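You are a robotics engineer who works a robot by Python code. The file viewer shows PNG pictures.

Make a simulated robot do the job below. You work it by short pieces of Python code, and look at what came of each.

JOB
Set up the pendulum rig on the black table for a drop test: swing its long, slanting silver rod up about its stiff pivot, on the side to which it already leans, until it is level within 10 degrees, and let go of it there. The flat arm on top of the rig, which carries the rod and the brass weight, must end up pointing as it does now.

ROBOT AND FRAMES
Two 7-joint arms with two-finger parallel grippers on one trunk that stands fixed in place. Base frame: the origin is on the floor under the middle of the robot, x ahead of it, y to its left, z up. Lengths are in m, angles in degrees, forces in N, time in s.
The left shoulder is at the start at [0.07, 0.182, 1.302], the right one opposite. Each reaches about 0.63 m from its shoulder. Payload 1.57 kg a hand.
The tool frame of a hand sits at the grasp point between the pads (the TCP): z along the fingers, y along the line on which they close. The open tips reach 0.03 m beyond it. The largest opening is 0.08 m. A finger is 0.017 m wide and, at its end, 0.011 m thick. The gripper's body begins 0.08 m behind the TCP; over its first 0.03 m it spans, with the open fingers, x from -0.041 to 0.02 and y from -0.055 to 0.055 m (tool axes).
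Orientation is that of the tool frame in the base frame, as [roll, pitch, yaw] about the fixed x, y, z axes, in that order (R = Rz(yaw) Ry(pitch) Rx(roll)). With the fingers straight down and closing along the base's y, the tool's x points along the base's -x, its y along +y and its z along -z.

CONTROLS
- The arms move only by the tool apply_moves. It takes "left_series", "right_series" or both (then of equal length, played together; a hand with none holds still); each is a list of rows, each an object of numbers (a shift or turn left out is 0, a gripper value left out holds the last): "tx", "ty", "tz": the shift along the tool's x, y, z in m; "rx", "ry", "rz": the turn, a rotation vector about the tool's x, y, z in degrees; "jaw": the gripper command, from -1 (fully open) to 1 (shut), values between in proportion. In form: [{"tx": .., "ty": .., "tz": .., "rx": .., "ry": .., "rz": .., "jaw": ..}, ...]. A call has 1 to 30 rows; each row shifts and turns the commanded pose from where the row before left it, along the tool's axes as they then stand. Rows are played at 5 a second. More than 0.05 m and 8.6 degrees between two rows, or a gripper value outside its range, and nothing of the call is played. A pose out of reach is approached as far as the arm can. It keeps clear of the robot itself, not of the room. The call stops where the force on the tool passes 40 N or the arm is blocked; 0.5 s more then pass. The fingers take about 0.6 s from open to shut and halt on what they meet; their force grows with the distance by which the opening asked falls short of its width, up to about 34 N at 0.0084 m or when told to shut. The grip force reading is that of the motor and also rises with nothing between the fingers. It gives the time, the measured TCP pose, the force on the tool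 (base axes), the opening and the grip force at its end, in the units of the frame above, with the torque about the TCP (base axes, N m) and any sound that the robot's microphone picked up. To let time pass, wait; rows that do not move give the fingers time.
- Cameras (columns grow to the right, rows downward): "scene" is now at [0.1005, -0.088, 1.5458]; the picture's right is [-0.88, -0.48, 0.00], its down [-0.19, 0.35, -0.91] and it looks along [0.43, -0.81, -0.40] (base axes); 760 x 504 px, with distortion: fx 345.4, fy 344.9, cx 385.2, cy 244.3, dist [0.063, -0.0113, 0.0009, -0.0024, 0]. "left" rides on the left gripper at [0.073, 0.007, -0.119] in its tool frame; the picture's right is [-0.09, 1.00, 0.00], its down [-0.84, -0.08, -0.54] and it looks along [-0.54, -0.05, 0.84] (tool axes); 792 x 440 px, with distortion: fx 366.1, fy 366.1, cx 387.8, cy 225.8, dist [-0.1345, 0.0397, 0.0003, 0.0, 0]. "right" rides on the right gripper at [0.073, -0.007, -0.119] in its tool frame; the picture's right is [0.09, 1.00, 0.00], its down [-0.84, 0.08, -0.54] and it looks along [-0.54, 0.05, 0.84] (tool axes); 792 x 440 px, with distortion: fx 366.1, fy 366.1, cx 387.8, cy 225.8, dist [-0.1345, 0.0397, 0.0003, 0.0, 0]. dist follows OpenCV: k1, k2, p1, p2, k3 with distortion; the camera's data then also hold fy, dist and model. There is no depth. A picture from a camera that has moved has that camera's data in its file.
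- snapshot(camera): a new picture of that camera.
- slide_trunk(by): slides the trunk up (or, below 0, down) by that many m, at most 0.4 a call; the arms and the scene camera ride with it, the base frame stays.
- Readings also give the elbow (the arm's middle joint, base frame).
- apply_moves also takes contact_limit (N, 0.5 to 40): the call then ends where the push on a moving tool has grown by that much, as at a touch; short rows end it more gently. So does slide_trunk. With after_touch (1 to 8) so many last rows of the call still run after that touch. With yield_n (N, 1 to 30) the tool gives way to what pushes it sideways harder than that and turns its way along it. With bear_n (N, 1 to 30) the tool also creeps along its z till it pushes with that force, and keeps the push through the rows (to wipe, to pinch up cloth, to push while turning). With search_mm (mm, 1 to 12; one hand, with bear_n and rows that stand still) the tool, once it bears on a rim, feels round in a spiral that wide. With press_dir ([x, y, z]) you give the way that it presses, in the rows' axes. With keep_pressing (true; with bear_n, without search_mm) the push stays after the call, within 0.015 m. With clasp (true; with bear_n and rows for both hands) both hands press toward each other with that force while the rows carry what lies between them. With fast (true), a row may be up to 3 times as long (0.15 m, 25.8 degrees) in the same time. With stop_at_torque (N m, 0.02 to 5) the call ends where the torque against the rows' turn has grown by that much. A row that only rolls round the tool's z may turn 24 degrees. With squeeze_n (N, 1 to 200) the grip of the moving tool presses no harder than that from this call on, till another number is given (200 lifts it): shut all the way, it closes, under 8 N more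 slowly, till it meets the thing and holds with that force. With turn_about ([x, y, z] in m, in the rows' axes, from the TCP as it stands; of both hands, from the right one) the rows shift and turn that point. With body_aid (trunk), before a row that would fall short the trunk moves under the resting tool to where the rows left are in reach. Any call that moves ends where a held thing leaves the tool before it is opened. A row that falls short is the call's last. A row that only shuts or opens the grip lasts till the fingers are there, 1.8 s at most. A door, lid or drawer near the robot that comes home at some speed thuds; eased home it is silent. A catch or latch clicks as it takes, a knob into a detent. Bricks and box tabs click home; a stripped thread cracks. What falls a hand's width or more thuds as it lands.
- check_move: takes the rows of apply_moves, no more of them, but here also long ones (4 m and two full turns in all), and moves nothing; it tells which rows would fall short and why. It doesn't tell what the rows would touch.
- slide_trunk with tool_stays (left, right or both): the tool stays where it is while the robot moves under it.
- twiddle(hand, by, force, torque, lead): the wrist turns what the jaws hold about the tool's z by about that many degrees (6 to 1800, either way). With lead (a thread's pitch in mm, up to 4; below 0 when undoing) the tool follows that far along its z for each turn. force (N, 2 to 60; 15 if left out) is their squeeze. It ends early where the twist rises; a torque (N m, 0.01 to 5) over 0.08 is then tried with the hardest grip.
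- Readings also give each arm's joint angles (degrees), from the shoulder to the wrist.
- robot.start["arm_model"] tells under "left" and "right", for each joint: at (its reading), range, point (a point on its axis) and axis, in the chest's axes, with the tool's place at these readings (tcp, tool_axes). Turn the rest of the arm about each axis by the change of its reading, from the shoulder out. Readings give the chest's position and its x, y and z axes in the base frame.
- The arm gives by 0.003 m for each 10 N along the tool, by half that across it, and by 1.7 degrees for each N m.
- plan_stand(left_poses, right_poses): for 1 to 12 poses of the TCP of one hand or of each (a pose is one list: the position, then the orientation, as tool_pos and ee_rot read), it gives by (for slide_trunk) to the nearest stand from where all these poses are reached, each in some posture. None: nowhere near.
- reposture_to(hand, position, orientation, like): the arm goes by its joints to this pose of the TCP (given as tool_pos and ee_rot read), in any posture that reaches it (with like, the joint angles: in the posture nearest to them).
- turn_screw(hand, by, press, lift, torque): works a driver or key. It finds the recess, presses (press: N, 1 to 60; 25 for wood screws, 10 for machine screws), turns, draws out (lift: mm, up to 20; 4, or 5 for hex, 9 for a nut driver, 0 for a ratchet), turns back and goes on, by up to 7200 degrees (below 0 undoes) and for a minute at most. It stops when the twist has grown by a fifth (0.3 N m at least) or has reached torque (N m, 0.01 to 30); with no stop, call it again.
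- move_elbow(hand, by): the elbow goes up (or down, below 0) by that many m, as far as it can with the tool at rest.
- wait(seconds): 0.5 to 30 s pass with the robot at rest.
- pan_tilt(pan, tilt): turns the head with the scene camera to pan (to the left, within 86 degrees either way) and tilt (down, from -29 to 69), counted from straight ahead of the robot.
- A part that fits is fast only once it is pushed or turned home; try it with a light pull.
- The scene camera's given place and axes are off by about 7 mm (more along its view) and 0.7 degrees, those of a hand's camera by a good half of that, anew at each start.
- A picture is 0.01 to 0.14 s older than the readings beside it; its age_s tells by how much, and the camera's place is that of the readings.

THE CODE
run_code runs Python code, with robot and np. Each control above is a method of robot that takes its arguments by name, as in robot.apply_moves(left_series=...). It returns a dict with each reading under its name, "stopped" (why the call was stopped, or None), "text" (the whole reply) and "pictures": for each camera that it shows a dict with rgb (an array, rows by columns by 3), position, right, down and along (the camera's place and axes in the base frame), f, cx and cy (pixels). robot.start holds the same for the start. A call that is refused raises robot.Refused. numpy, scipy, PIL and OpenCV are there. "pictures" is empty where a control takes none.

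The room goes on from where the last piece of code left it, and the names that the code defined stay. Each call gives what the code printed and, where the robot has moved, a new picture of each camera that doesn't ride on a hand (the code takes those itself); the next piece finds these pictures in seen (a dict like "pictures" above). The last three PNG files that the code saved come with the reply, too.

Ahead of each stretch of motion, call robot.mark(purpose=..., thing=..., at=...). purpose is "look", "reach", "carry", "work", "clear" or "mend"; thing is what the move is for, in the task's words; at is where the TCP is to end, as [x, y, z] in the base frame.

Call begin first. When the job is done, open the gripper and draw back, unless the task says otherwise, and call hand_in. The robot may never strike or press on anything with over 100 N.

Request:
begin()

```text
The code runs in /workdir/runs/start0.
t: 0.0
left_tool_pos: [0.3368, 0.1828, 1.3655]
left_ee_rot: [-179.9, 0.0, 180.0]
left_wrist_force: [0.1, -0.7, -0.1]
left_ft_torque: [0.0, 0.0, 0.01]
left_gripper_width: 0.08
left_gripper_force: 0.1
left_joint angles: [151.3, 27.0, -121.0, 64.1, -43.0, 115.2, -147.3]
left_elbow: [0.1806, 0.2645, 1.4755]
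right_tool_pos: [0.2516, -0.2842, 1.4009]
right_ee_rot: [-180.0, -0.1, 179.9]
right_wrist_force: [-0.3, 0.0, 1.1]
right_ft_torque: [-0.02, 0.0, 0.02]
right_gripper_width: 0.0798
right_gripper_force: 0.1
right_joint angles: [162.7, -14.8, 112.6, 69.6, 24.0, 115.2, 124.3]
right_elbow: [0.1414, -0.1443, 1.5077]
trunk travel left (down, up): [-0.94, 0.0]
chest position: [0.0034, 0.0003, 1.3021]
chest axes: [[1.0, -0.0004, -0.0019], [0.0004, 1.0, 0.0001], [0.0019, -0.0001, 1.0]]
head pan, tilt: [-61.6, 23.8]
at 0 s; pictures: scene
```

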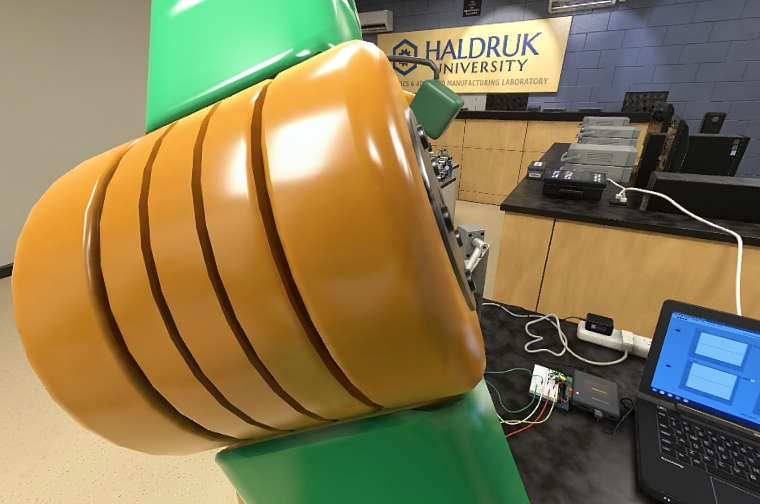

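```python
from PIL import Image
import json
print(robot.start.keys())
print(robot.start['arm_model'])
for c in ['left','right']:
    r=robot.snapshot(camera=c)
    p=r['pictures'][c]
    print({k:v for k,v in p.items() if k!='rgb'})
    Image.fromarray(p['rgb']).save(f'{c}.png')
print({k:v for k,v in robot.start['pictures']['scene'].items() if k!='rgb'})
```

```text
dict_keys(['stopped', 'text', 't', 'left_tool_pos', 'left_ee_rot', 'left_wrist_force', 'left_ft_torque', 'left_gripper_width', 'left_gripper_force', 'left_joint angles', 'left_elbow', 'right_tool_pos', 'right_ee_rot', 'right_wrist_force', 'right_ft_torque', 'right_gripper_width', 'right_gripper_force', 'right_joint angles', 'right_elbow', 'trunk travel left (down, up)', 'chest position', 'chest axes', 'head pan, tilt', 'pictures', 'arm_model'])
{'left': {'at': [151.26, 26.98, -120.96, 64.06, -43.03, 115.17, -147.3], 'range': [[-66.0, 170.0], [-23.0, 147.0], [-147.0, 147.0], [2.0, 144.0], [-164.0, 164.0], [-115.0, 115.0], [-172.0, 172.0]], 'point': [[0.0675, 0.1299, -0.0001], [0.0675, 0.1821, -0.0001], [0.0955, 0.2119, 0.0512], [0.175, 0.2641, 0.1729], [0.2264, 0.2492, 0.2153], [0.3307, 0.1822, 0.2739], [0.3308, 0.1822, 0.2189]], 'axis': [[0.0, -1.0, 0.0001], [-0.8778, 0.0, 0.4791], [-0.427, -0.4537, -0.7822], [0.6409, 0.4584, -0.6157], [-0.7604, 0.4888, -0.4277], [0.5401, 0.8416, 0.0015], [-0.003, 0.0002, 1.0]], 'slides': [False, False, False, False, False, False, False], 'tcp': [0.3313, 0.1822, 0.0639], 'tool_axes': [[-1.0, -0.0001, -0.003], [-0.0001, 1.0, -0.0002], [0.003, -0.0002, -1.0]]}, 'right': {'at': [162.71, -14.78, 112.6, 69.61, 24.0, 115.15, 124.31], 'range': [[-66.0, 170.0], [-23.0, 147.0], [-147.0, 147.0], [2.0, 144.0], [-164.0, 164.0], [-115.0, 115.0], [-172.0, 172.0]], 'point': [[0.0675, -0.1297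, -0.0001], [0.0675, -0.1819, -0.0001], [0.0862, -0.1652, 0.0605], [0.1397, -0.1462, 0.2042], [0.1751, -0.1821, 0.2502], [0.2448, -0.2846, 0.3087], [0.2449, -0.2847, 0.2537]], 'axis': [[0.0, -1.0, 0.0001], [0.9554, 0.0, -0.2954], [0.2856, 0.2551, 0.9238], [0.8531, 0.3715, -0.3664], [0.5088, -0.7479, 0.4264], [0.8264, 0.5631, 0.0016], [0.0022, -0.0003, -1.0]], 'slides': [False, False, False, False, False, False, False], 'tcp': [0.2453, -0.2847, 0.0987], 'tool_axes': [[-1.0, 0.0007, -0.0022], [0.0007, 1.0, -0.0003], [0.0022, -0.0003, -1.0]]}}
{'position': array([0.2631, 0.1879, 1.4841]), 'right': array([ 0.0924,  0.9957, -0.0015]), 'down': array([ 0.8367, -0.0768,  0.5421]), 'along': array([ 0.5397, -0.0513, -0.8403]), 'f': 366.1, 'cx': 387.8, 'cy': 225.8, 'fy': 366.1, 'dist': array([-0.1345,  0.0397,  0.0003,  0.    ,  0.    ]), 'model': 'radial', 'age_s': 0.096}
{'position': array([ 0.1766, -0.2911,  1.519 ]), 'right': array([-8.95e-02,  9.96e-01,  7.00e-04]), 'down': array([0.8372, 0.0748, 0.5417]), 'along': array([ 0.5396,  0.0491, -0.8406]), 'f': 366.1, 'cx': 387.8, 'cy': 225.8, 'fy': 366.1, 'dist': array([-0.1345,  0.0397,  0.0003,  0.    ,  0.    ]), 'model': 'radial', 'age_s': 0.109}
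{'position': array([ 0.1005, -0.088 ,  1.5458]), 'right': array([-0.8797, -0.4755,  0.0016]), 'down': array([-0.1934,  0.3546, -0.9148]), 'along': array([ 0.4344, -0.8051, -0.4039]), 'f': 345.4, 'cx': 385.2, 'cy': 244.3, 'fy': 344.9, 'dist': array([ 0.063 , -0.0113,  0.0009, -0.0024,  0.    ]), 'model': 'radial', 'age_s': 0.105}
at 0 s; pictures: left.png, right.png
```

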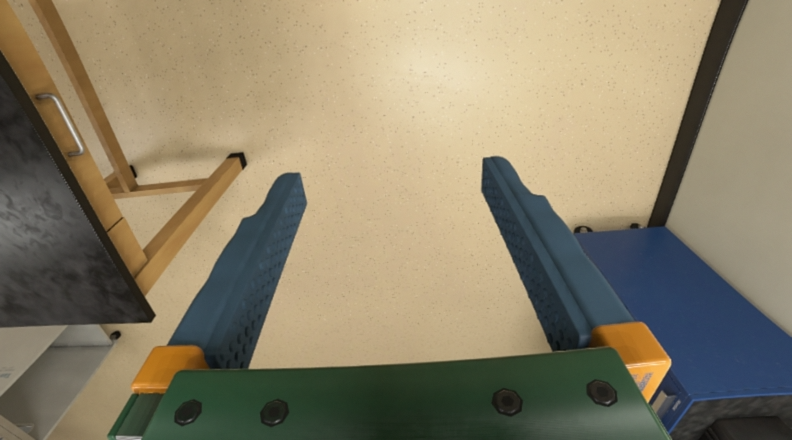

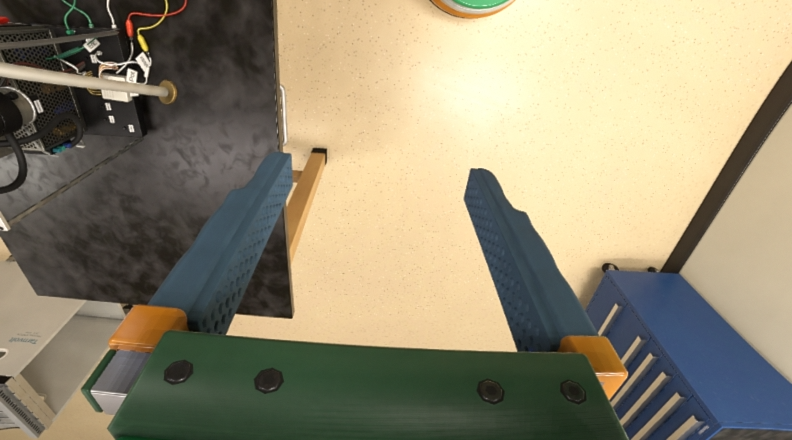

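```python
import cv2
from scipy.spatial.transform import Rotation as Rot
def ray(p,u,v):
    K=np.array([[p['f'],0,p['cx']],[0,p.get('fy',p['f']),p['cy']],[0,0,1]])
    x=cv2.undistortPointsIter(np.array([[[u,v]]],float),K,np.array(p['dist'],float),None,None,(3,100,1e-9))[0,0]
    d=x[0]*np.array(p['right'])+x[1]*np.array(p['down'])+np.array(p['along'])
    return np.array(p['position'],float),d/np.linalg.norm(d)
def proj(p,X):
    X=np.atleast_2d(X)-np.array(p['position'])
    R=np.array([p['right'],p['down'],p['along']])
    K=np.array([[p['f'],0,p['cx']],[0,p.get('fy',p['f']),p['cy']],[0,0,1]])
    return cv2.projectPoints((X@R.T).astype(float),np.zeros(3),np.zeros(3),K,np.array(p['dist'],float))[0][:,0]
def tri(*rays):
    A=np.zeros((3,3));b=np.zeros(3)
    for o,d in rays:
        M=np.eye(3)-np.outer(d,d);A+=M;b+=M@o
    X=np.linalg.solve(A,b)
    return X,[float(np.linalg.norm(np.cross(X-o,d))) for o,d in rays]
def atz(p,u,v,z):
    o,d=ray(p,u,v);return o+d*(z-o[2])/d[2]
def crop(p,box,s,name):
    im=Image.fromarray(p['rgb']).crop(box);im=im.resize((im.width*s,im.height*s),Image.LANCZOS);im.save(name)
L0=robot.snapshot(camera='left')['pictures']['left'];R0=robot.snapshot(camera='right')['pictures']['right'];S0=robot.start['pictures']['scene']
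np.set_printoptions(precision=4,suppress=True)
print(tri(ray(L0,155,317),ray(R0,293,316)))
print(tri(ray(L0,42,96),ray(R0,281,87)))
print(tri(ray(L0,243,160),ray(R0,325,155)))
print(ray(R0,168,92),ray(R0,0,72),ray(S0,478,250))
crop(R0,(0,0,300,260),4,'a.png');crop(S0,(420,170,660,440),4,'b.png')
```

```text
(array([ 0.8803, -0.4684,  0.8734]), [0.0027560504220656462, 0.0027560504220658323])
(array([ 0.3309, -0.4725,  0.8363]), [0.0006823955320338468, 0.0006823955320336983])
(array([ 0.8151, -0.5153, -0.0158]), [0.0030981696521240067, 0.0030981696521240935])
(array([ 0.1766, -0.2911,  1.519 ]), array([ 0.216 , -0.4947, -0.8418])) (array([ 0.1766, -0.2911,  1.519 ]), array([ 0.1529, -0.7225, -0.6742])) (array([ 0.1005, -0.088 ,  1.5458]), array([ 0.1888, -0.895 , -0.4042]))
at 0 s; pictures: a.png, b.png
```

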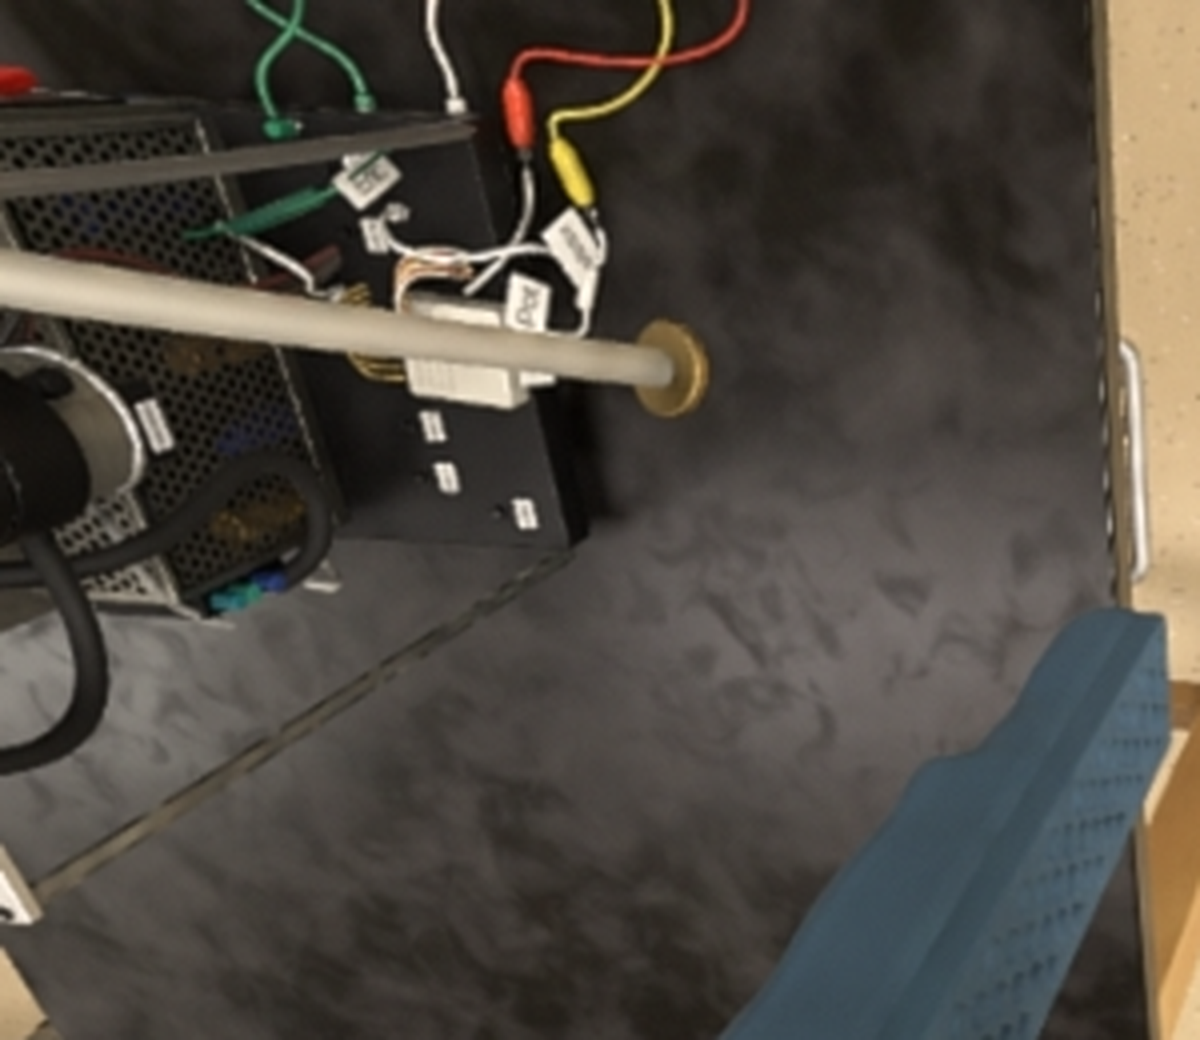

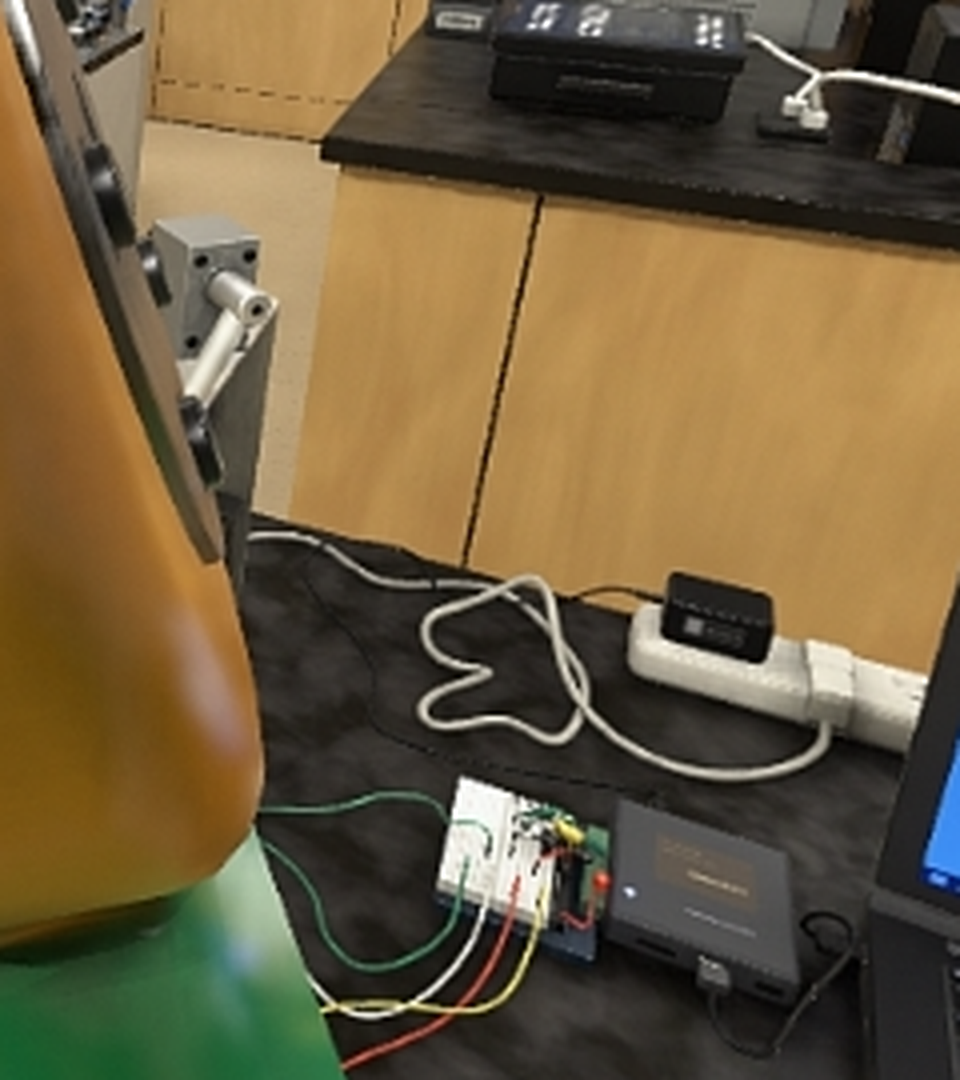

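```python
from scipy.optimize import least_squares
from scipy.spatial.transform import Slerp
AM=robot.start['arm_model']['right']
chest=np.array(robot.start['chest position']);CA=np.array(robot.start['chest axes']).T
def fk(q,chest=chest):
    R=np.eye(3);t=np.zeros(3);pts=[]
    for i in range(7):
        p=np.array(AM['point'][i]);a=np.array(AM['axis'][i]);a=a/np.linalg.norm(a)
        pts.append(R@p+t)
        Ri=Rot.from_rotvec(a*np.radians(q[i]-AM['at'][i])).as_matrix()
        t=R@(p-Ri@p)+t;R=R@Ri
    return CA@(R@np.array(AM['tcp'])+t)+chest, CA@R@np.array(AM['tool_axes']).T, np.array(pts)@CA.T+chest
rng_=np.array(AM['range'])
def ik(p,R,q0,w=0.002,chest=chest):
    def f(q):
        pp,RR,_=fk(q,chest)
        return np.r_[(pp-p)*10,Rot.from_matrix(RR@R.T).as_rotvec()*2,w*np.radians(q-q0)]
    s=least_squares(f,np.clip(q0,rng_[:,0]+.1,rng_[:,1]-.1),bounds=(rng_[:,0],rng_[:,1]))
    return s.x,np.linalg.norm(s.fun[:6])
def pose(r,h='right'):
    return np.array(r[h+'_tool_pos'],float),Rot.from_euler('xyz',r[h+'_ee_rot'],degrees=True).as_matrix()
def rows_from(p,R,poses):
    out=[]
    for p2,R2 in poses:
        t=R.T@(p2-p);rv=np.degrees(Rot.from_matrix(R.T@R2).as_rotvec())
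        out.append(dict(tx=float(t[0]),ty=float(t[1]),tz=float(t[2]),rx=float(rv[0]),ry=float(rv[1]),rz=float(rv[2])))
        p,R=p2,R2
    return out
def line(p,R,p2,R2,n,ease=True):
    sl=Slerp([0,1],Rot.from_matrix([R,R2]))
    s=np.arange(1,n+1)/n
    if ease: s=0.5*s+0.5*(3*s**2-2*s**3)
    return [(p+(p2-p)*k,sl(min(k,1)).as_matrix()) for k in s]
def unit(v): v=np.array(v,float);return v/np.linalg.norm(v)
def frame(z,x):
    z=unit(z);x=unit(np.array(x)-z*np.dot(x,z));return np.c_[x,np.cross(z,x),z]
Z=np.array([0,0,1.])
P=np.array([0.222,-0.663,1.286]);a=unit([-0.83,0.56,0]);h=np.cross(a,Z)
def grasp(th,s,psi):
    th=np.radians(th);psi=np.radians(psi)
    r=h*np.sin(th)-Z*np.cos(th);n=h*np.cos(th)+Z*np.sin(th)
    return P+s*r,frame(-a*np.cos(psi)-n*np.sin(psi),-r)
p0,Rr0=pose(robot.start);q0=np.array(robot.start['right_joint angles'])
print(h,fk(q0)[0],p0)
for psi in (0,20,40,60):
    pg,Rg=grasp(30,0.18,psi)
    pre=pg-Rg[:,2]*0.09
    path=line(p0,Rr0,pre,Rg,10,False)+[(pg,Rg)]+[grasp(t,0.18,psi) for t in (45,60,75,90)]
    q=q0.copy();print('psi',psi)
    for pp,RR in path:
        q,e=ik(pp,RR,q);print(pp,q.round(0),round(e,3),fk(q)[2][3].round(2))
    print(robot.check_move(right_series=rows_from(p0,Rr0,path))['text'])
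```

```text
[ 0.5593  0.829  -0.    ] [ 0.2487 -0.2843  1.4003] [ 0.2516 -0.2842  1.4009]
psi 0
[ 0.2462 -0.3096  1.3738] [164. -22. 115.  85.  19.  98. 113.] 0.0 [ 0.14 -0.12  1.5 ]
[ 0.2408 -0.335   1.3467] [170. -23. 123.  98.  11.  80. 108.] 0.089 [ 0.12 -0.11  1.5 ]
[ 0.2354 -0.3604  1.3197] [170. -23. 125. 109.   9.  61.  99.] 0.236 [ 0.12 -0.11  1.5 ]
[ 0.2301 -0.3857  1.2926] [170. -23. 124. 125.  10.  35.  88.] 0.305 [ 0.12 -0.11  1.5 ]
[ 0.2247 -0.4111  1.2655] [170. -23. 123. 144.  65.   6.  22.] 0.175 [ 0.12 -0.11  1.51]
[ 0.2193 -0.4365  1.2384] [167. -12. 117. 144. 146.  15. -74.] 0.382 [ 0.13 -0.16  1.51]
[ 0.2139 -0.4619  1.2114] [ 170.   21.  101.  144.  145.   56. -111.] 0.445 [ 0.11 -0.28  1.49]
[ 0.2085 -0.4873  1.1843] [ 170.   48.   96.  144.  142.   90. -137.] 0.071 [ 0.1  -0.36  1.43]
[ 0.2031 -0.5127  1.1572] [ 167.   63.   92.  127.  132.  100. -142.] 0.0 [ 0.09 -0.39  1.38]
[ 0.1977 -0.5381  1.1301] [ 164.   78.   90.  103.  125.  103. -142.] 0.0 [ 0.08 -0.4   1.32]
[ 0.2723 -0.5884  1.1301] [ 170.   79.  105.   86.  125.   78. -141.] 0.0 [ 0.08 -0.4   1.32]
[ 0.2932 -0.5575  1.1587] [ 170.   70.  109.  102.  130.   79. -134.] 0.0 [ 0.09 -0.39  1.35]
[ 0.3092 -0.5338  1.196 ] [ 170.   60.  112.  114.  135.   79. -122.] 0.0 [ 0.1  -0.38  1.39]
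[ 0.3192 -0.5189  1.2394] [ 170.   47.  114.  123.  140.   77. -105.] 0.0 [ 0.1  -0.36  1.43]
[ 0.3227 -0.5138  1.286 ] [170.  33. 114. 127. 142.  73. -81.] 0.0 [ 0.11 -0.32  1.47]
right hand would fall short: row 1, 2, 3, 4, 5, 6, 7, 8, 9, 10, 11, 12, 13, 14, 15 (row 1: the arm would meet the robot's body; short by 0.008 m and 3.0 degrees; another posture of the arm reaches the last pose; with body_aid the robot looks for a place from which the rows are in reach)
psi 20
[ 0.2482 -0.3077  1.3754] [163. -20. 115.  82.  19. 101. 114.] 0.0 [ 0.14 -0.13  1.5 ]
[ 0.2447 -0.3312  1.3498] [169. -23. 124.  95.  11.  84. 110.] 0.0 [ 0.12 -0.11  1.5 ]
[ 0.2413 -0.3546  1.3243] [170. -23. 128. 105.   5.  68. 106.] 0.089 [ 0.12 -0.11  1.5 ]
[ 0.2378 -0.3781  1.2987] [170. -23. 131. 117.   0.  49. 102.] 0.155 [ 0.12 -0.11  1.5 ]
[ 0.2344 -0.4016  1.2732] [170. -23. 132. 132.  -9.  24. 104.] 0.129 [ 0.12 -0.11  1.5 ]
[ 0.2309 -0.4251  1.2477] [164. -23. 129. 144.  92.  -1.  -5.] 0.071 [ 0.14 -0.11  1.5 ]
[ 0.2275 -0.4486  1.2221] [170.   2. 135. 144.  43. -30.  28.] 0.274 [ 0.12 -0.2   1.51]
[ 0.224  -0.472   1.1966] [170.  28. 127. 144.  13. -58.  30.] 0.343 [ 0.12 -0.3   1.48]
[ 0.2206 -0.4955  1.171 ] [ 91.  10. 119. 144.   6. -95. 106.] 0.071 [ 0.28 -0.24  1.29]
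[ 0.2171 -0.519   1.1455] [  78.   20.  127.  132.   17. -105.   99.] 0.0 [ 0.26 -0.27  1.25]
[ 0.2723 -0.5884  1.1301] [ 79.  23. 122. 106.  12. -81.  96.] 0.0 [ 0.26 -0.28  1.25]
[ 0.2932 -0.5575  1.1587] [ 92.  17. 117. 117.  -1. -82. 109.] 0.0 [ 0.27 -0.27  1.3 ]
[ 0.3092 -0.5338  1.196 ] [106.  13. 110. 124. -16. -82. 122.] 0.0 [ 0.27 -0.25  1.35]
[ 0.3192 -0.5189  1.2394] [118.   9. 101. 126. -32. -80. 137.] 0.0 [ 0.26 -0.24  1.4 ]
[ 0.3227 -0.5138  1.286 ] [129.   8.  93. 121. -48. -78. 156.] 0.0 [ 0.24 -0.23  1.44]
right hand would fall short: row 2, 3, 4, 5, 6, 7, 8, 9, 10, 11, 12, 13, 14, 15 (row 2: the arm would meet the robot's body; short by 0.016 m and 6.0 degrees; another posture of the arm reaches the last pose; with body_aid the robot looks for a place from which the rows are in reach)
psi 40
[ 0.2508 -0.3066  1.3767] [161. -18. 115.  78.  19. 104. 115.] 0.0 [ 0.15 -0.13  1.5 ]
[ 0.2499 -0.329   1.3525] [161. -22. 117.  88.  16.  91. 107.] 0.0 [ 0.15 -0.12  1.5 ]
[ 0.2491 -0.3514  1.3283] [164. -23. 125.  99.   9.  75. 106.] 0.0 [ 0.14 -0.11  1.5 ]
[ 0.2482 -0.3738  1.3042] [166. -23. 131. 110.   1.  60. 105.] 0.0 [ 0.13 -0.11  1.5 ]
[ 0.2474 -0.3963  1.28  ] [165. -23. 134. 120.  -6.  43. 106.] 0.0 [ 0.14 -0.11  1.5 ]
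[ 0.2466 -0.4187  1.2558] [160. -23. 133. 129. -13.  24. 108.] 0.0 [ 0.15 -0.11  1.49]
[ 0.2457 -0.4411  1.2316] [149. -23. 128. 137. -45.   3. 138.] 0.0 [ 0.19 -0.11  1.47]
[ 0.2449 -0.4635  1.2074] [127. -23. 118. 142. -17. -22. 112.] 0.0 [ 0.24 -0.11  1.42]
[ 0.244  -0.4859  1.1832] [108. -17. 115. 143.  -4. -44. 107.] 0.0 [ 0.28 -0.14  1.36]
[ 0.2432 -0.5083  1.159 ] [ 91.  -8. 117. 139.   8. -60. 103.] 0.0 [ 0.29 -0.17  1.3 ]
[ 0.2723 -0.5884  1.1301] [ 85.   8. 115. 110.   7. -48. 102.] 0.0 [ 0.28 -0.23  1.27]
[ 0.2932 -0.5575  1.1587] [107.   6. 114. 118. -14. -48. 110.] 0.0 [ 0.28 -0.23  1.35]
[ 0.3092 -0.5338  1.196 ] [129.   6. 113. 119. -37. -40. 121.] 0.0 [ 0.24 -0.23  1.43]
[ 0.3192 -0.5189  1.2394] [145.   6. 109. 115. -69. -37. 150.] 0.0 [ 0.2  -0.23  1.47]
[ 0.3227 -0.5138  1.286 ] [157.   9. 106. 108. -90. -43. 172.] 0.107 [ 0.16 -0.24  1.49]
right hand would fall short: row 4, 5, 6, 7, 8, 9, 10, 11, 15 (row 4: the arm would meet the robot's body; short by 0.007 m and 2.0 degrees; another posture of the arm reaches the last pose; with body_aid the robot looks for a place from which the rows are in reach)
psi 60
[ 0.2537 -0.3065  1.3777] [160. -16. 115.  75.  20. 107. 117.] 0.0 [ 0.15 -0.14  1.5 ]
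[ 0.2558 -0.3288  1.3545] [158. -18. 116.  81.  16.  96. 110.] 0.0 [ 0.16 -0.13  1.5 ]
[ 0.258  -0.3511  1.3314] [155. -19. 118.  88.  13.  85. 105.] 0.0 [ 0.17 -0.13  1.49]
[ 0.2601 -0.3734  1.3082] [153. -21. 120.  95.  10.  74. 100.] 0.0 [ 0.18 -0.12  1.48]
[ 0.2622 -0.3957  1.285 ] [149. -21. 122. 102.   8.  61.  97.] 0.0 [ 0.19 -0.12  1.48]
[ 0.2643 -0.418   1.2618] [145. -22. 123. 108.   5.  47.  95.] 0.0 [ 0.2  -0.12  1.47]
[ 0.2664 -0.4403  1.2386] [139. -21. 124. 114.   3.  33.  95.] 0.0 [ 0.22 -0.12  1.45]
[ 0.2685 -0.4627  1.2154] [131. -20. 123. 118.   1.  19.  95.] 0.0 [ 0.24 -0.12  1.43]
[ 0.2707 -0.485   1.1923] [119. -19. 121. 120.   1.   5.  96.] 0.0 [ 0.26 -0.13  1.4 ]
[ 0.2728 -0.5073  1.1691] [106. -17. 117. 120.   4.  -8.  96.] 0.0 [ 0.28 -0.14  1.35]
[ 0.2723 -0.5884  1.1301] [ 95.   4. 116.  99.   4. -10.  96.] 0.0 [ 0.29 -0.22  1.31]
[ 0.2932 -0.5575  1.1587] [123.   8. 124. 103.  -6.  -4.  89.] 0.0 [ 0.26 -0.23  1.41]
[ 0.3092 -0.5338  1.196 ] [147.  14. 129. 101.  -9.  10.  80.] 0.0 [ 0.2  -0.25  1.47]
[ 0.3192 -0.5189  1.2394] [163.  20. 131.  92.  -7.  29.  73.] 0.0 [ 0.14 -0.27  1.49]
[ 0.3227 -0.5138  1.286 ] [170.  25. 129.  75.   5.  51.  65.] 0.0 [ 0.12 -0.29  1.49]
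every row is in reach
at 0 s; pictures: scene
```

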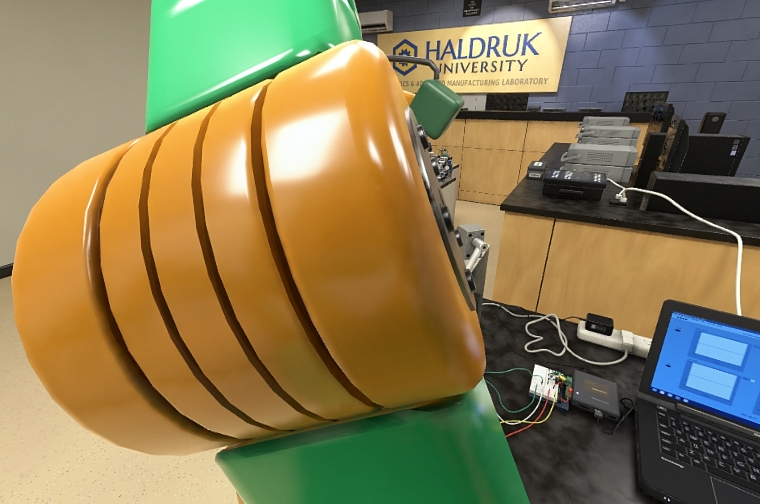

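```python
def handcam(p,R):
    Rc=Rr0.T@np.array([R0['right'],R0['down'],R0['along']]).T
    c=Rr0.T@(R0['position']-p0)
    M=R@Rc
    return dict(R0,position=p+R@c,right=M[:,0],down=M[:,1],along=M[:,2])
pg,Rg=grasp(30,0.18,55)
pst=pg-Rg[:,2]*0.14+np.array([0.01,0,-0.01])
print(pst,Rg)
z0=Rr0[:,2];z1=Rg[:,2]
sw=unit(np.cross(z0,z1))*np.arccos(z0@z1)
roll=Rot.from_matrix((Rot.from_rotvec(sw).as_matrix()@Rr0).T@Rg).as_rotvec()
print(np.degrees(sw),np.degrees(roll))
def way(k):
    ks=1-(1-k)**1.6; kr=k**2.0
    R=Rot.from_rotvec(sw*ks).as_matrix()@Rr0@Rot.from_rotvec(roll*kr).as_matrix()
    p=p0+(pst-p0)*np.array([k,1-(1-k)**1.6,k**1.3])+np.array([0.02,0,0])*np.sin(np.pi*k)
    return p,R
pts=np.array([P,P-a*0.3,P+0.255*(h*.5-Z*.866)])
q=q0.copy();path=[]
for k in np.linspace(0,1,21)[1:]:
    pp,RR=way(k);path.append((pp,RR));q,e=ik(pp,RR,q)
    print(round(k,2),pp,q.round(0),round(e,3),fk(q)[2][3].round(2),proj(handcam(pp,RR),pts).round(0).tolist())
rows=rows_from(p0,Rr0,path)
print([round(np.linalg.norm([r['rx'],r['ry'],r['rz']]),1) for r in rows])
print(robot.check_move(right_series=rows)['text'])
```

```text
[ 0.2713 -0.4612  1.1775] [[-0.2797 -0.9569  0.0787]
 [-0.4145  0.0464 -0.9089]
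 [ 0.866  -0.2868 -0.4096]]
[-65.5807  -5.7304   0.1144] [  0.       0.     -76.6621]
0.05 [ 0.2557 -0.2981  1.3964] [162. -16. 112.  71.  23. 110. 123.] 0.0 [ 0.15 -0.14  1.5 ] [[-147.0, 20.0], [-99.0, 273.0], [207.0, 85.0]]
0.1 [ 0.2598 -0.3117  1.3897] [161. -19. 112.  75.  22. 103. 122.] 0.0 [ 0.15 -0.13  1.5 ] [[-57.0, 17.0], [-37.0, 246.0], [243.0, 78.0]]
0.15 [ 0.2636 -0.3247  1.3819] [160. -21. 112.  80.  21.  96. 120.] 0.0 [ 0.15 -0.12  1.5 ] [[0.0, 8.0], [4.0, 225.0], [275.0, 73.0]]
0.2 [ 0.2673 -0.3373  1.3733] [160. -23. 114.  85.  19.  89. 119.] 0.0 [ 0.15 -0.12  1.5 ] [[43.0, -4.0], [35.0, 206.0], [305.0, 69.0]]
0.25 [ 0.2707 -0.3495  1.364 ] [164. -23. 122.  90.  13.  80. 122.] 0.0 [ 0.14 -0.11  1.5 ] [[79.0, -17.0], [59.0, 189.0], [333.0, 67.0]]
0.3 [ 0.2737 -0.3611  1.3542] [167. -23. 127.  95.   8.  71. 125.] 0.0 [ 0.13 -0.11  1.5 ] [[109.0, -30.0], [79.0, 173.0], [359.0, 68.0]]
0.35 [ 0.2763 -0.3723  1.3438] [168. -23. 131. 100.   3.  63. 126.] 0.0 [ 0.13 -0.11  1.5 ] [[136.0, -43.0], [95.0, 158.0], [383.0, 71.0]]
0.4 [ 0.2785 -0.383   1.333 ] [168. -23. 133. 105.  -1.  56. 128.] 0.0 [ 0.13 -0.11  1.5 ] [[161.0, -57.0], [109.0, 144.0], [405.0, 77.0]]
0.45 [ 0.2802 -0.3932  1.3218] [168. -23. 135. 110.  -5.  48. 130.] 0.0 [ 0.13 -0.11  1.5 ] [[183.0, -69.0], [120.0, 130.0], [424.0, 86.0]]
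0.5 [ 0.2815 -0.4028  1.3102] [167. -23. 137. 115. -10.  41. 132.] 0.0 [ 0.13 -0.11  1.5 ] [[205.0, -81.0], [128.0, 116.0], [440.0, 97.0]]
0.55 [ 0.2822 -0.4118  1.2982] [165. -23. 137. 119. -16.  34. 135.] 0.0 [ 0.14 -0.11  1.5 ] [[225.0, -93.0], [134.0, 102.0], [452.0, 110.0]]
0.6 [ 0.2825 -0.4203  1.2859] [162. -23. 137. 122. -22.  28. 139.] 0.0 [ 0.15 -0.11  1.49] [[244.0, -105.0], [138.0, 88.0], [460.0, 125.0]]
0.65 [ 0.2822 -0.4282  1.2733] [158. -23. 137. 126. -32.  22. 146.] 0.0 [ 0.16 -0.11  1.49] [[263.0, -118.0], [141.0, 72.0], [465.0, 141.0]]
0.7 [ 0.2816 -0.4354  1.2604] [153. -23. 137. 128. -45.  17. 158.] 0.0 [ 0.18 -0.11  1.48] [[281.0, -131.0], [141.0, 54.0], [464.0, 158.0]]
0.75 [ 0.2805 -0.4419  1.2472] [148. -23. 135. 130. -62.  13. 172.] 0.014 [ 0.19 -0.11  1.47] [[299.0, -146.0], [141.0, 33.0], [460.0, 173.0]]
0.8 [ 0.2791 -0.4477  1.2337] [142. -23. 133. 129. -65.  11. 172.] 0.086 [ 0.21 -0.11  1.46] [[319.0, -164.0], [139.0, 8.0], [451.0, 186.0]]
0.85 [ 0.2774 -0.4526  1.22  ] [136. -23. 131. 128. -67.  10. 172.] 0.15 [ 0.23 -0.11  1.44] [[341.0, -185.0], [137.0, -22.0], [439.0, 197.0]]
0.9 [ 0.2755 -0.4567  1.2061] [131. -23. 130. 126. -70.  10. 172.] 0.202 [ 0.24 -0.11  1.43] [[366.0, -211.0], [135.0, -59.0], [423.0, 204.0]]
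0.95 [ 0.2735 -0.4597  1.1919] [125. -23. 130. 125. -73.  10. 172.] 0.242 [ 0.25 -0.11  1.41] [[399.0, -244.0], [134.0, -107.0], [406.0, 205.0]]
1.0 [ 0.2713 -0.4612  1.1775] [121. -23. 131. 124. -76.  11. 172.] 0.267 [ 0.26 -0.11  1.4 ] [[441.0, -290.0], [133.0, -174.0], [389.0, 200.0]]
[np.float64(5.2), np.float64(5.1), np.float64(5.0), np.float64(4.9), np.float64(4.8), np.float64(4.8), np.float64(4.8), np.float64(4.9), np.float64(5.0), np.float64(5.1), np.float64(5.2), np.float64(5.4), np.float64(5.6), np.float64(5.8), np.float64(6.1), np.float64(6.3), np.float64(6.6), np.float64(6.9), np.float64(7.2), np.float64(7.5)]
right hand would fall short: row 6, 7, 8, 9, 10, 11, 12, 13, 14, 15, 16, 17, 18 (row 6: the arm would meet the robot's body; short by 0.016 m and 5.0 degrees; another posture of the arm reaches the last pose; with body_aid the robot looks for a place from which the rows are in reach)
at 0 s; pictures: scene
```

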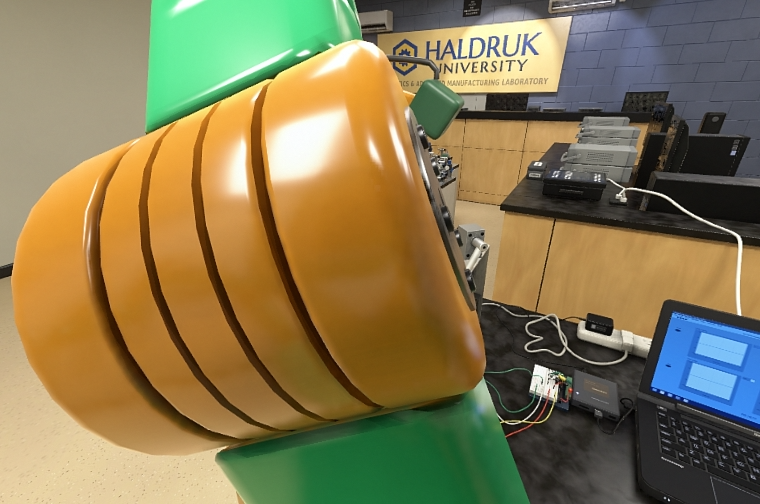

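```python
pg,Rg=grasp(30,0.18,60)
pst=pg-Rg[:,2]*0.13+np.array([0.01,0,-0.01])
z1=Rg[:,2];sw=unit(np.cross(z0,z1))*np.arccos(z0@z1)
roll=Rot.from_matrix((Rot.from_rotvec(sw).as_matrix()@Rr0).T@Rg).as_rotvec()
w0=p0-0.21*z0;w1=pst-0.21*z1
print(pst,w0,w1)
def way(k,er,bul):
    R=Rot.from_rotvec(sw*k).as_matrix()@Rr0@Rot.from_rotvec(roll*k**er).as_matrix()
    w=w0+(w1-w0)*k+np.array(bul)*np.sin(np.pi*k)
    return w+0.21*R[:,2],R
for er,bul in ((1,[0.02,0,0]),(1.5,[0.02,-0.01,0])):
    q=q0.copy();path=[]
    s=np.linspace(0,1,19)[1:];s=0.6*s+0.4*(3*s**2-2*s**3)
    for k in s:
        pp,RR=way(k,er,bul);path.append((pp,RR));q,e=ik(pp,RR,q)
        print(round(k,2),pp,q.round(0),round(e,3),fk(q)[2][3].round(2),proj(handcam(pp,RR),pts).round(0).tolist())
    rows=rows_from(p0,Rr0,path)
    print(max(np.linalg.norm([r['rx'],r['ry'],r['rz']]) for r in rows))
    print(robot.check_move(right_series=rows)['text'])
```

```text
[ 0.283  -0.4712  1.1764] [ 0.252  -0.2842  1.6109] [ 0.284  -0.2819  1.2673]
0.04 [ 0.2551 -0.2928  1.3884] [162. -16. 114.  73.  23. 110. 121.] 0.0 [ 0.15 -0.14  1.5 ] [[-338.0, -45.0], [-223.0, 281.0], [181.0, 81.0]]
0.08 [ 0.2591 -0.3029  1.3741] [161. -18. 114.  78.  22. 104. 117.] 0.0 [ 0.15 -0.14  1.5 ] [[-346.0, -106.0], [-233.0, 246.0], [197.0, 69.0]]
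0.13 [ 0.2635 -0.3144  1.3586] [161. -19. 116.  84.  22.  97. 113.] 0.0 [ 0.15 -0.13  1.5 ] [[-350.0, -179.0], [-242.0, 205.0], [217.0, 58.0]]
0.18 [ 0.2682 -0.3268  1.3422] [160. -20. 117.  89.  21.  89. 109.] 0.0 [ 0.15 -0.12  1.5 ] [[-347.0, -261.0], [-249.0, 160.0], [238.0, 50.0]]
0.24 [ 0.2729 -0.34    1.3254] [159. -21. 118.  94.  20.  81. 105.] 0.0 [ 0.16 -0.12  1.49] [[-331.0, -351.0], [-252.0, 111.0], [263.0, 45.0]]
0.3 [ 0.2773 -0.3537  1.3087] [157. -22. 120.  98.  20.  72. 101.] 0.0 [ 0.16 -0.12  1.49] [[-298.0, -440.0], [-250.0, 60.0], [288.0, 44.0]]
0.37 [ 0.2813 -0.3676  1.2922] [156. -22. 122. 103.  19.  64.  98.] 0.0 [ 0.17 -0.12  1.49] [[-245.0, -520.0], [-241.0, 9.0], [313.0, 47.0]]
0.43 [ 0.2846 -0.3814  1.2764] [154. -23. 123. 107.  18.  55.  95.] 0.0 [ 0.17 -0.11  1.48] [[-170.0, -580.0], [-224.0, -40.0], [336.0, 55.0]]
0.5 [ 0.2872 -0.3949  1.2614] [151. -23. 125. 111.  17.  47.  92.] 0.0 [ 0.18 -0.11  1.48] [[-80.0, -614.0], [-200.0, -84.0], [357.0, 68.0]]
0.57 [ 0.2888 -0.4077  1.2473] [148. -23. 126. 114.  16.  38.  90.] 0.0 [ 0.19 -0.11  1.47] [[17.0, -617.0], [-169.0, -121.0], [375.0, 84.0]]
0.63 [ 0.2896 -0.4196  1.2344] [145. -22. 127. 117.  15.  30.  88.] 0.0 [ 0.2  -0.11  1.46] [[112.0, -595.0], [-134.0, -151.0], [388.0, 102.0]]
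0.7 [ 0.2897 -0.4306  1.2227] [141. -23. 127. 119.  14.  23.  88.] 0.0 [ 0.21 -0.11  1.45] [[196.0, -556.0], [-96.0, -173.0], [397.0, 121.0]]
0.76 [ 0.2891 -0.4404  1.2121] [136. -23. 127. 121.  13.  16.  87.] 0.0 [ 0.23 -0.11  1.44] [[267.0, -508.0], [-59.0, -188.0], [401.0, 139.0]]
0.82 [ 0.2881 -0.449   1.2027] [131. -23. 127. 122.   7.  11.  92.] 0.0 [ 0.24 -0.11  1.43] [[324.0, -459.0], [-23.0, -198.0], [403.0, 157.0]]
0.87 [ 0.2868 -0.4563  1.1944] [127. -23. 127. 123. -11.   6. 110.] 0.0 [ 0.25 -0.11  1.42] [[368.0, -413.0], [9.0, -204.0], [401.0, 173.0]]
0.92 [ 0.2854 -0.4624  1.1873] [122. -23. 127. 124. -55.   4. 153.] 0.0 [ 0.25 -0.11  1.4 ] [[402.0, -373.0], [38.0, -206.0], [398.0, 186.0]]
0.96 [ 0.2841 -0.4674  1.1813] [118. -23. 126. 123. -73.   6. 172.] 0.027 [ 0.26 -0.11  1.39] [[427.0, -340.0], [62.0, -206.0], [394.0, 197.0]]
1.0 [ 0.283  -0.4712  1.1764] [115. -23. 126. 121. -73.   7. 172.] 0.062 [ 0.27 -0.11  1.38] [[446.0, -313.0], [82.0, -205.0], [389.0, 206.0]]
6.503834426116145
right hand would fall short: row 13, 18 (row 13: the arm would meet the robot's body; short by 0.014 m and 6.0 degrees; another posture of the arm reaches the last pose; with body_aid the robot looks for a place from which the rows are in reach)
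0.04 [ 0.2551 -0.294   1.3884] [161. -16. 113.  73.  24. 110. 123.] 0.0 [ 0.15 -0.14  1.5 ] [[-280.0, -1.0], [-179.0, 296.0], [184.0, 89.0]]
0.08 [ 0.2591 -0.3054  1.3741] [161. -17. 113.  78.  23. 104. 121.] 0.0 [ 0.15 -0.14  1.5 ] [[-242.0, -16.0], [-153.0, 278.0], [202.0, 84.0]]
0.13 [ 0.2635 -0.3183  1.3586] [160. -19. 114.  83.  22.  97. 118.] 0.0 [ 0.15 -0.13  1.5 ] [[-212.0, -40.0], [-134.0, 256.0], [222.0, 78.0]]
0.18 [ 0.2682 -0.3323  1.3422] [158. -20. 115.  88.  22.  89. 115.] 0.0 [ 0.16 -0.13  1.5 ] [[-186.0, -72.0], [-119.0, 232.0], [244.0, 72.0]]
0.24 [ 0.2729 -0.3469  1.3254] [157. -21. 116.  93.  22.  81. 112.] 0.0 [ 0.16 -0.12  1.49] [[-162.0, -112.0], [-108.0, 204.0], [267.0, 67.0]]
0.3 [ 0.2773 -0.3619  1.3087] [155. -21. 117.  97.  22.  73. 109.] 0.0 [ 0.17 -0.12  1.49] [[-139.0, -159.0], [-100.0, 173.0], [292.0, 65.0]]
0.37 [ 0.2813 -0.3768  1.2922] [153. -21. 118. 102.  21.  64. 105.] 0.0 [ 0.18 -0.12  1.49] [[-113.0, -212.0], [-93.0, 140.0], [316.0, 66.0]]
0.43 [ 0.2846 -0.3912  1.2764] [151. -22. 120. 106.  21.  55. 102.] 0.0 [ 0.18 -0.12  1.48] [[-81.0, -269.0], [-86.0, 104.0], [340.0, 71.0]]
0.5 [ 0.2872 -0.4049  1.2614] [149. -21. 122. 109.  20.  47.  99.] 0.0 [ 0.19 -0.12  1.48] [[-41.0, -325.0], [-79.0, 66.0], [362.0, 80.0]]
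0.57 [ 0.2888 -0.4175  1.2473] [146. -21. 123. 113.  19.  38.  96.] 0.0 [ 0.2  -0.12  1.47] [[9.0, -376.0], [-70.0, 27.0], [381.0, 92.0]]
0.63 [ 0.2896 -0.4288  1.2344] [143. -21. 124. 116.  18.  30.  94.] 0.0 [ 0.21 -0.12  1.46] [[69.0, -415.0], [-59.0, -13.0], [395.0, 108.0]]
0.7 [ 0.2897 -0.4387  1.2227] [139. -21. 125. 118.  16.  23.  93.] 0.0 [ 0.22 -0.12  1.45] [[136.0, -437.0], [-45.0, -51.0], [404.0, 126.0]]
0.76 [ 0.2891 -0.4473  1.2121] [135. -21. 125. 120.  15.  16.  92.] 0.0 [ 0.23 -0.12  1.44] [[205.0, -441.0], [-28.0, -88.0], [409.0, 144.0]]
0.82 [ 0.2881 -0.4544  1.2027] [130. -22. 125. 122.  14.  10.  91.] 0.0 [ 0.24 -0.12  1.43] [[271.0, -428.0], [-8.0, -121.0], [410.0, 161.0]]
0.87 [ 0.2868 -0.4603  1.1944] [125. -23. 125. 123.   8.   6.  96.] 0.0 [ 0.25 -0.11  1.41] [[330.0, -403.0], [15.0, -150.0], [407.0, 176.0]]
0.92 [ 0.2854 -0.4649  1.1873] [121. -23. 125. 123. -46.   3. 148.] 0.0 [ 0.26 -0.11  1.4 ] [[378.0, -373.0], [38.0, -174.0], [402.0, 188.0]]
0.96 [ 0.2841 -0.4685  1.1813] [118. -23. 126. 123. -72.   5. 172.] 0.028 [ 0.26 -0.11  1.39] [[417.0, -342.0], [61.0, -192.0], [396.0, 198.0]]
1.0 [ 0.283  -0.4712  1.1764] [115. -23. 126. 121. -73.   7. 172.] 0.062 [ 0.27 -0.11  1.38] [[446.0, -313.0], [82.0, -205.0], [389.0, 206.0]]
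7.085757458566466
right hand would fall short: row 14, 17, 18 (row 14: the arm would meet the robot's body; short by 0.005 m and 3.0 degrees; another posture of the arm reaches the last pose; with body_aid the robot looks for a place from which the rows are in reach)
at 0 s; pictures: scene
```

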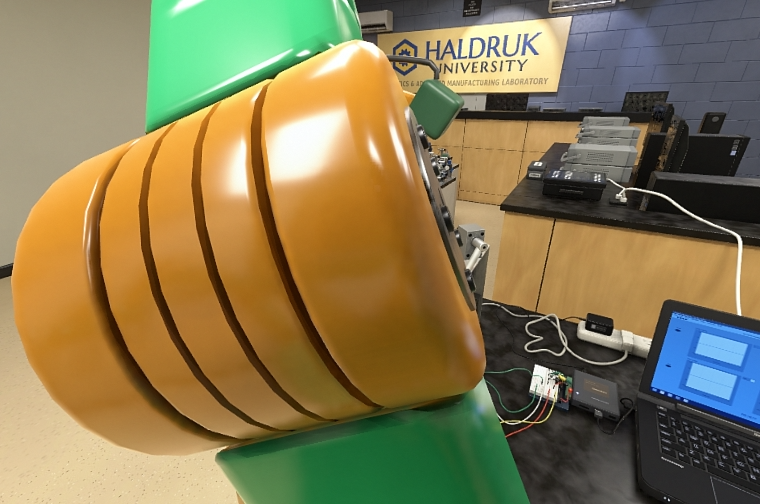

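```python
pst2=pst+np.array([0.012,-0.005,0]);w1=pst2-0.21*z1
s=np.linspace(0,1,16)[1:];s=(0.6*s+0.4*(3*s**2-2*s**3))*0.8
path=[way(k,1.3,[0.025,-0.012,0]) for k in s]
rows=rows_from(p0,Rr0,path)
print(path[-1][0],max(np.linalg.norm([r['rx'],r['ry'],r['rz']]) for r in rows))
c=robot.check_move(right_series=rows)['text'];print(c)
if 'every row' in c:
    robot.mark(purpose='reach',thing='silver rod',at=[float(x) for x in path[-1][0]])
    r=robot.apply_moves(right_series=rows);print(r['text'])
    R1=robot.snapshot(camera='right')['pictures']['right'];Image.fromarray(R1['rgb']).save('r.png')
```

```text
[ 0.3009 -0.4577  1.2052] 6.31000476951428
every row is in reach
t: 4.1
left_tool_pos: [0.3373, 0.1829, 1.3655]
left_ee_rot: [-179.9, -0.1, 180.0]
left_wrist_force: [-0.1, 0.2, 0.8]
left_ft_torque: [0.0, -0.04, -0.01]
left_gripper_width: 0.08
left_gripper_force: 0.0
left_joint angles: [151.3, 27.0, -120.9, 64.0, -43.0, 115.3, -147.3]
left_elbow: [0.1806, 0.2645, 1.4755]
right_tool_pos: [0.298, -0.459, 1.205]
right_ee_rot: [-144.6, -39.7, -137.9]
right_wrist_force: [0.2, 0.6, 0.3]
right_ft_torque: [0.01, 0.01, 0.02]
right_gripper_width: 0.0798
right_gripper_force: 0.1
right_joint angles: [131.3, -19.9, 125.3, 118.3, 11.3, 12.7, 90.9]
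right_elbow: [0.2379, -0.1271, 1.4334]
right joints allow a turn about the tool's z of: [10.0, -330.0]
trunk travel left (down, up): [-0.94, 0.0]
chest position: [0.0034, 0.0007, 1.3032]
chest axes: [[1.0, 0.0, -0.0025], [0.0, 1.0, 0.0002], [0.0025, -0.0002, 1.0]]
head pan, tilt: [-61.6, 23.8]
at 4 s; pictures: scene, r.png
```

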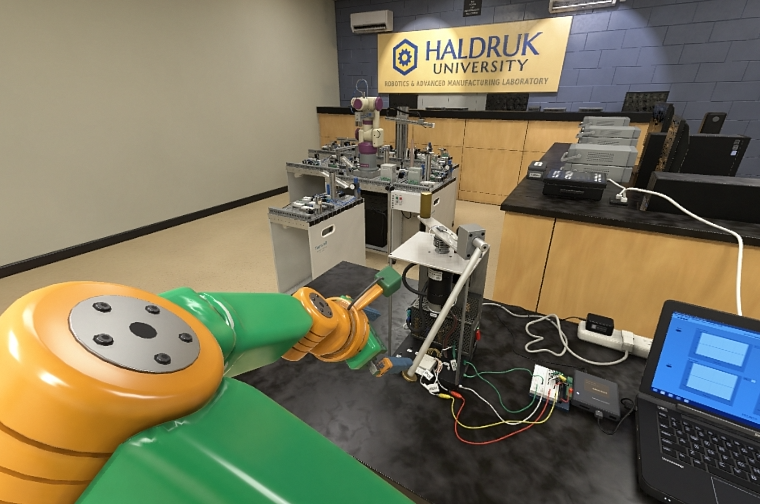

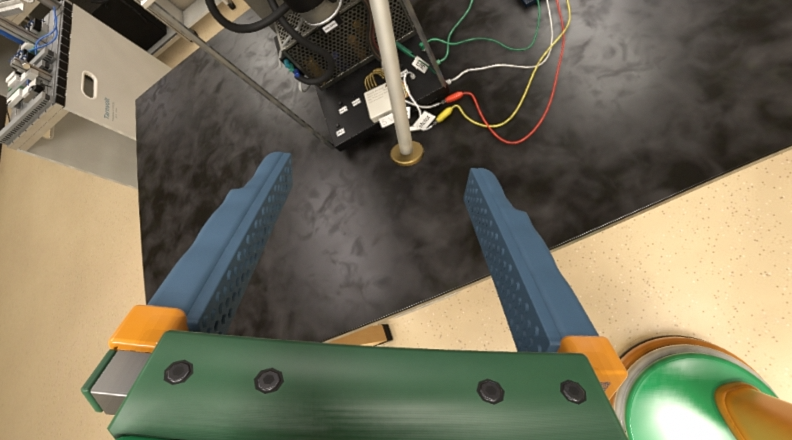

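```python
def avg(cam,n=6):
    ps=[robot.snapshot(camera=cam)['pictures'][cam] for i in range(n)]
    p=dict(ps[0]);p['rgb']=np.mean([x['rgb'] for x in ps],0).round().astype(np.uint8);return p
S1=avg('scene');R1=avg('right')
print({k:v for k,v in S1.items() if k!='rgb'});print({k:v for k,v in R1.items() if k!='rgb'})
crop(S1,(380,180,510,300),9,'a.png');crop(S1,(370,260,510,410),7,'b.png');crop(R1,(280,0,500,190),5,'c.png')
```

```text
{'position': array([ 0.1014, -0.0882,  1.5457]), 'right': array([-0.8795, -0.4758,  0.0021]), 'down': array([-0.194 ,  0.3546, -0.9146]), 'along': array([ 0.4345, -0.8049, -0.4042]), 'f': 345.4, 'cx': 385.2, 'cy': 244.3, 'fy': 344.9, 'dist': array([ 0.063 , -0.0113,  0.0009, -0.0024,  0.    ]), 'model': 'radial', 'age_s': 0.122}
{'position': array([ 0.262 , -0.4066,  1.329 ]), 'right': array([-0.8705,  0.3078, -0.384 ]), 'down': array([ 0.4127,  0.8815, -0.2292]), 'along': array([ 0.268 , -0.3581, -0.8944]), 'f': 366.1, 'cx': 387.8, 'cy': 225.8, 'fy': 366.1, 'dist': array([-0.1345,  0.0397,  0.0003,  0.    ,  0.    ]), 'model': 'radial', 'age_s': 0.127}
at 4 s; pictures: a.png, b.png, c.png
```

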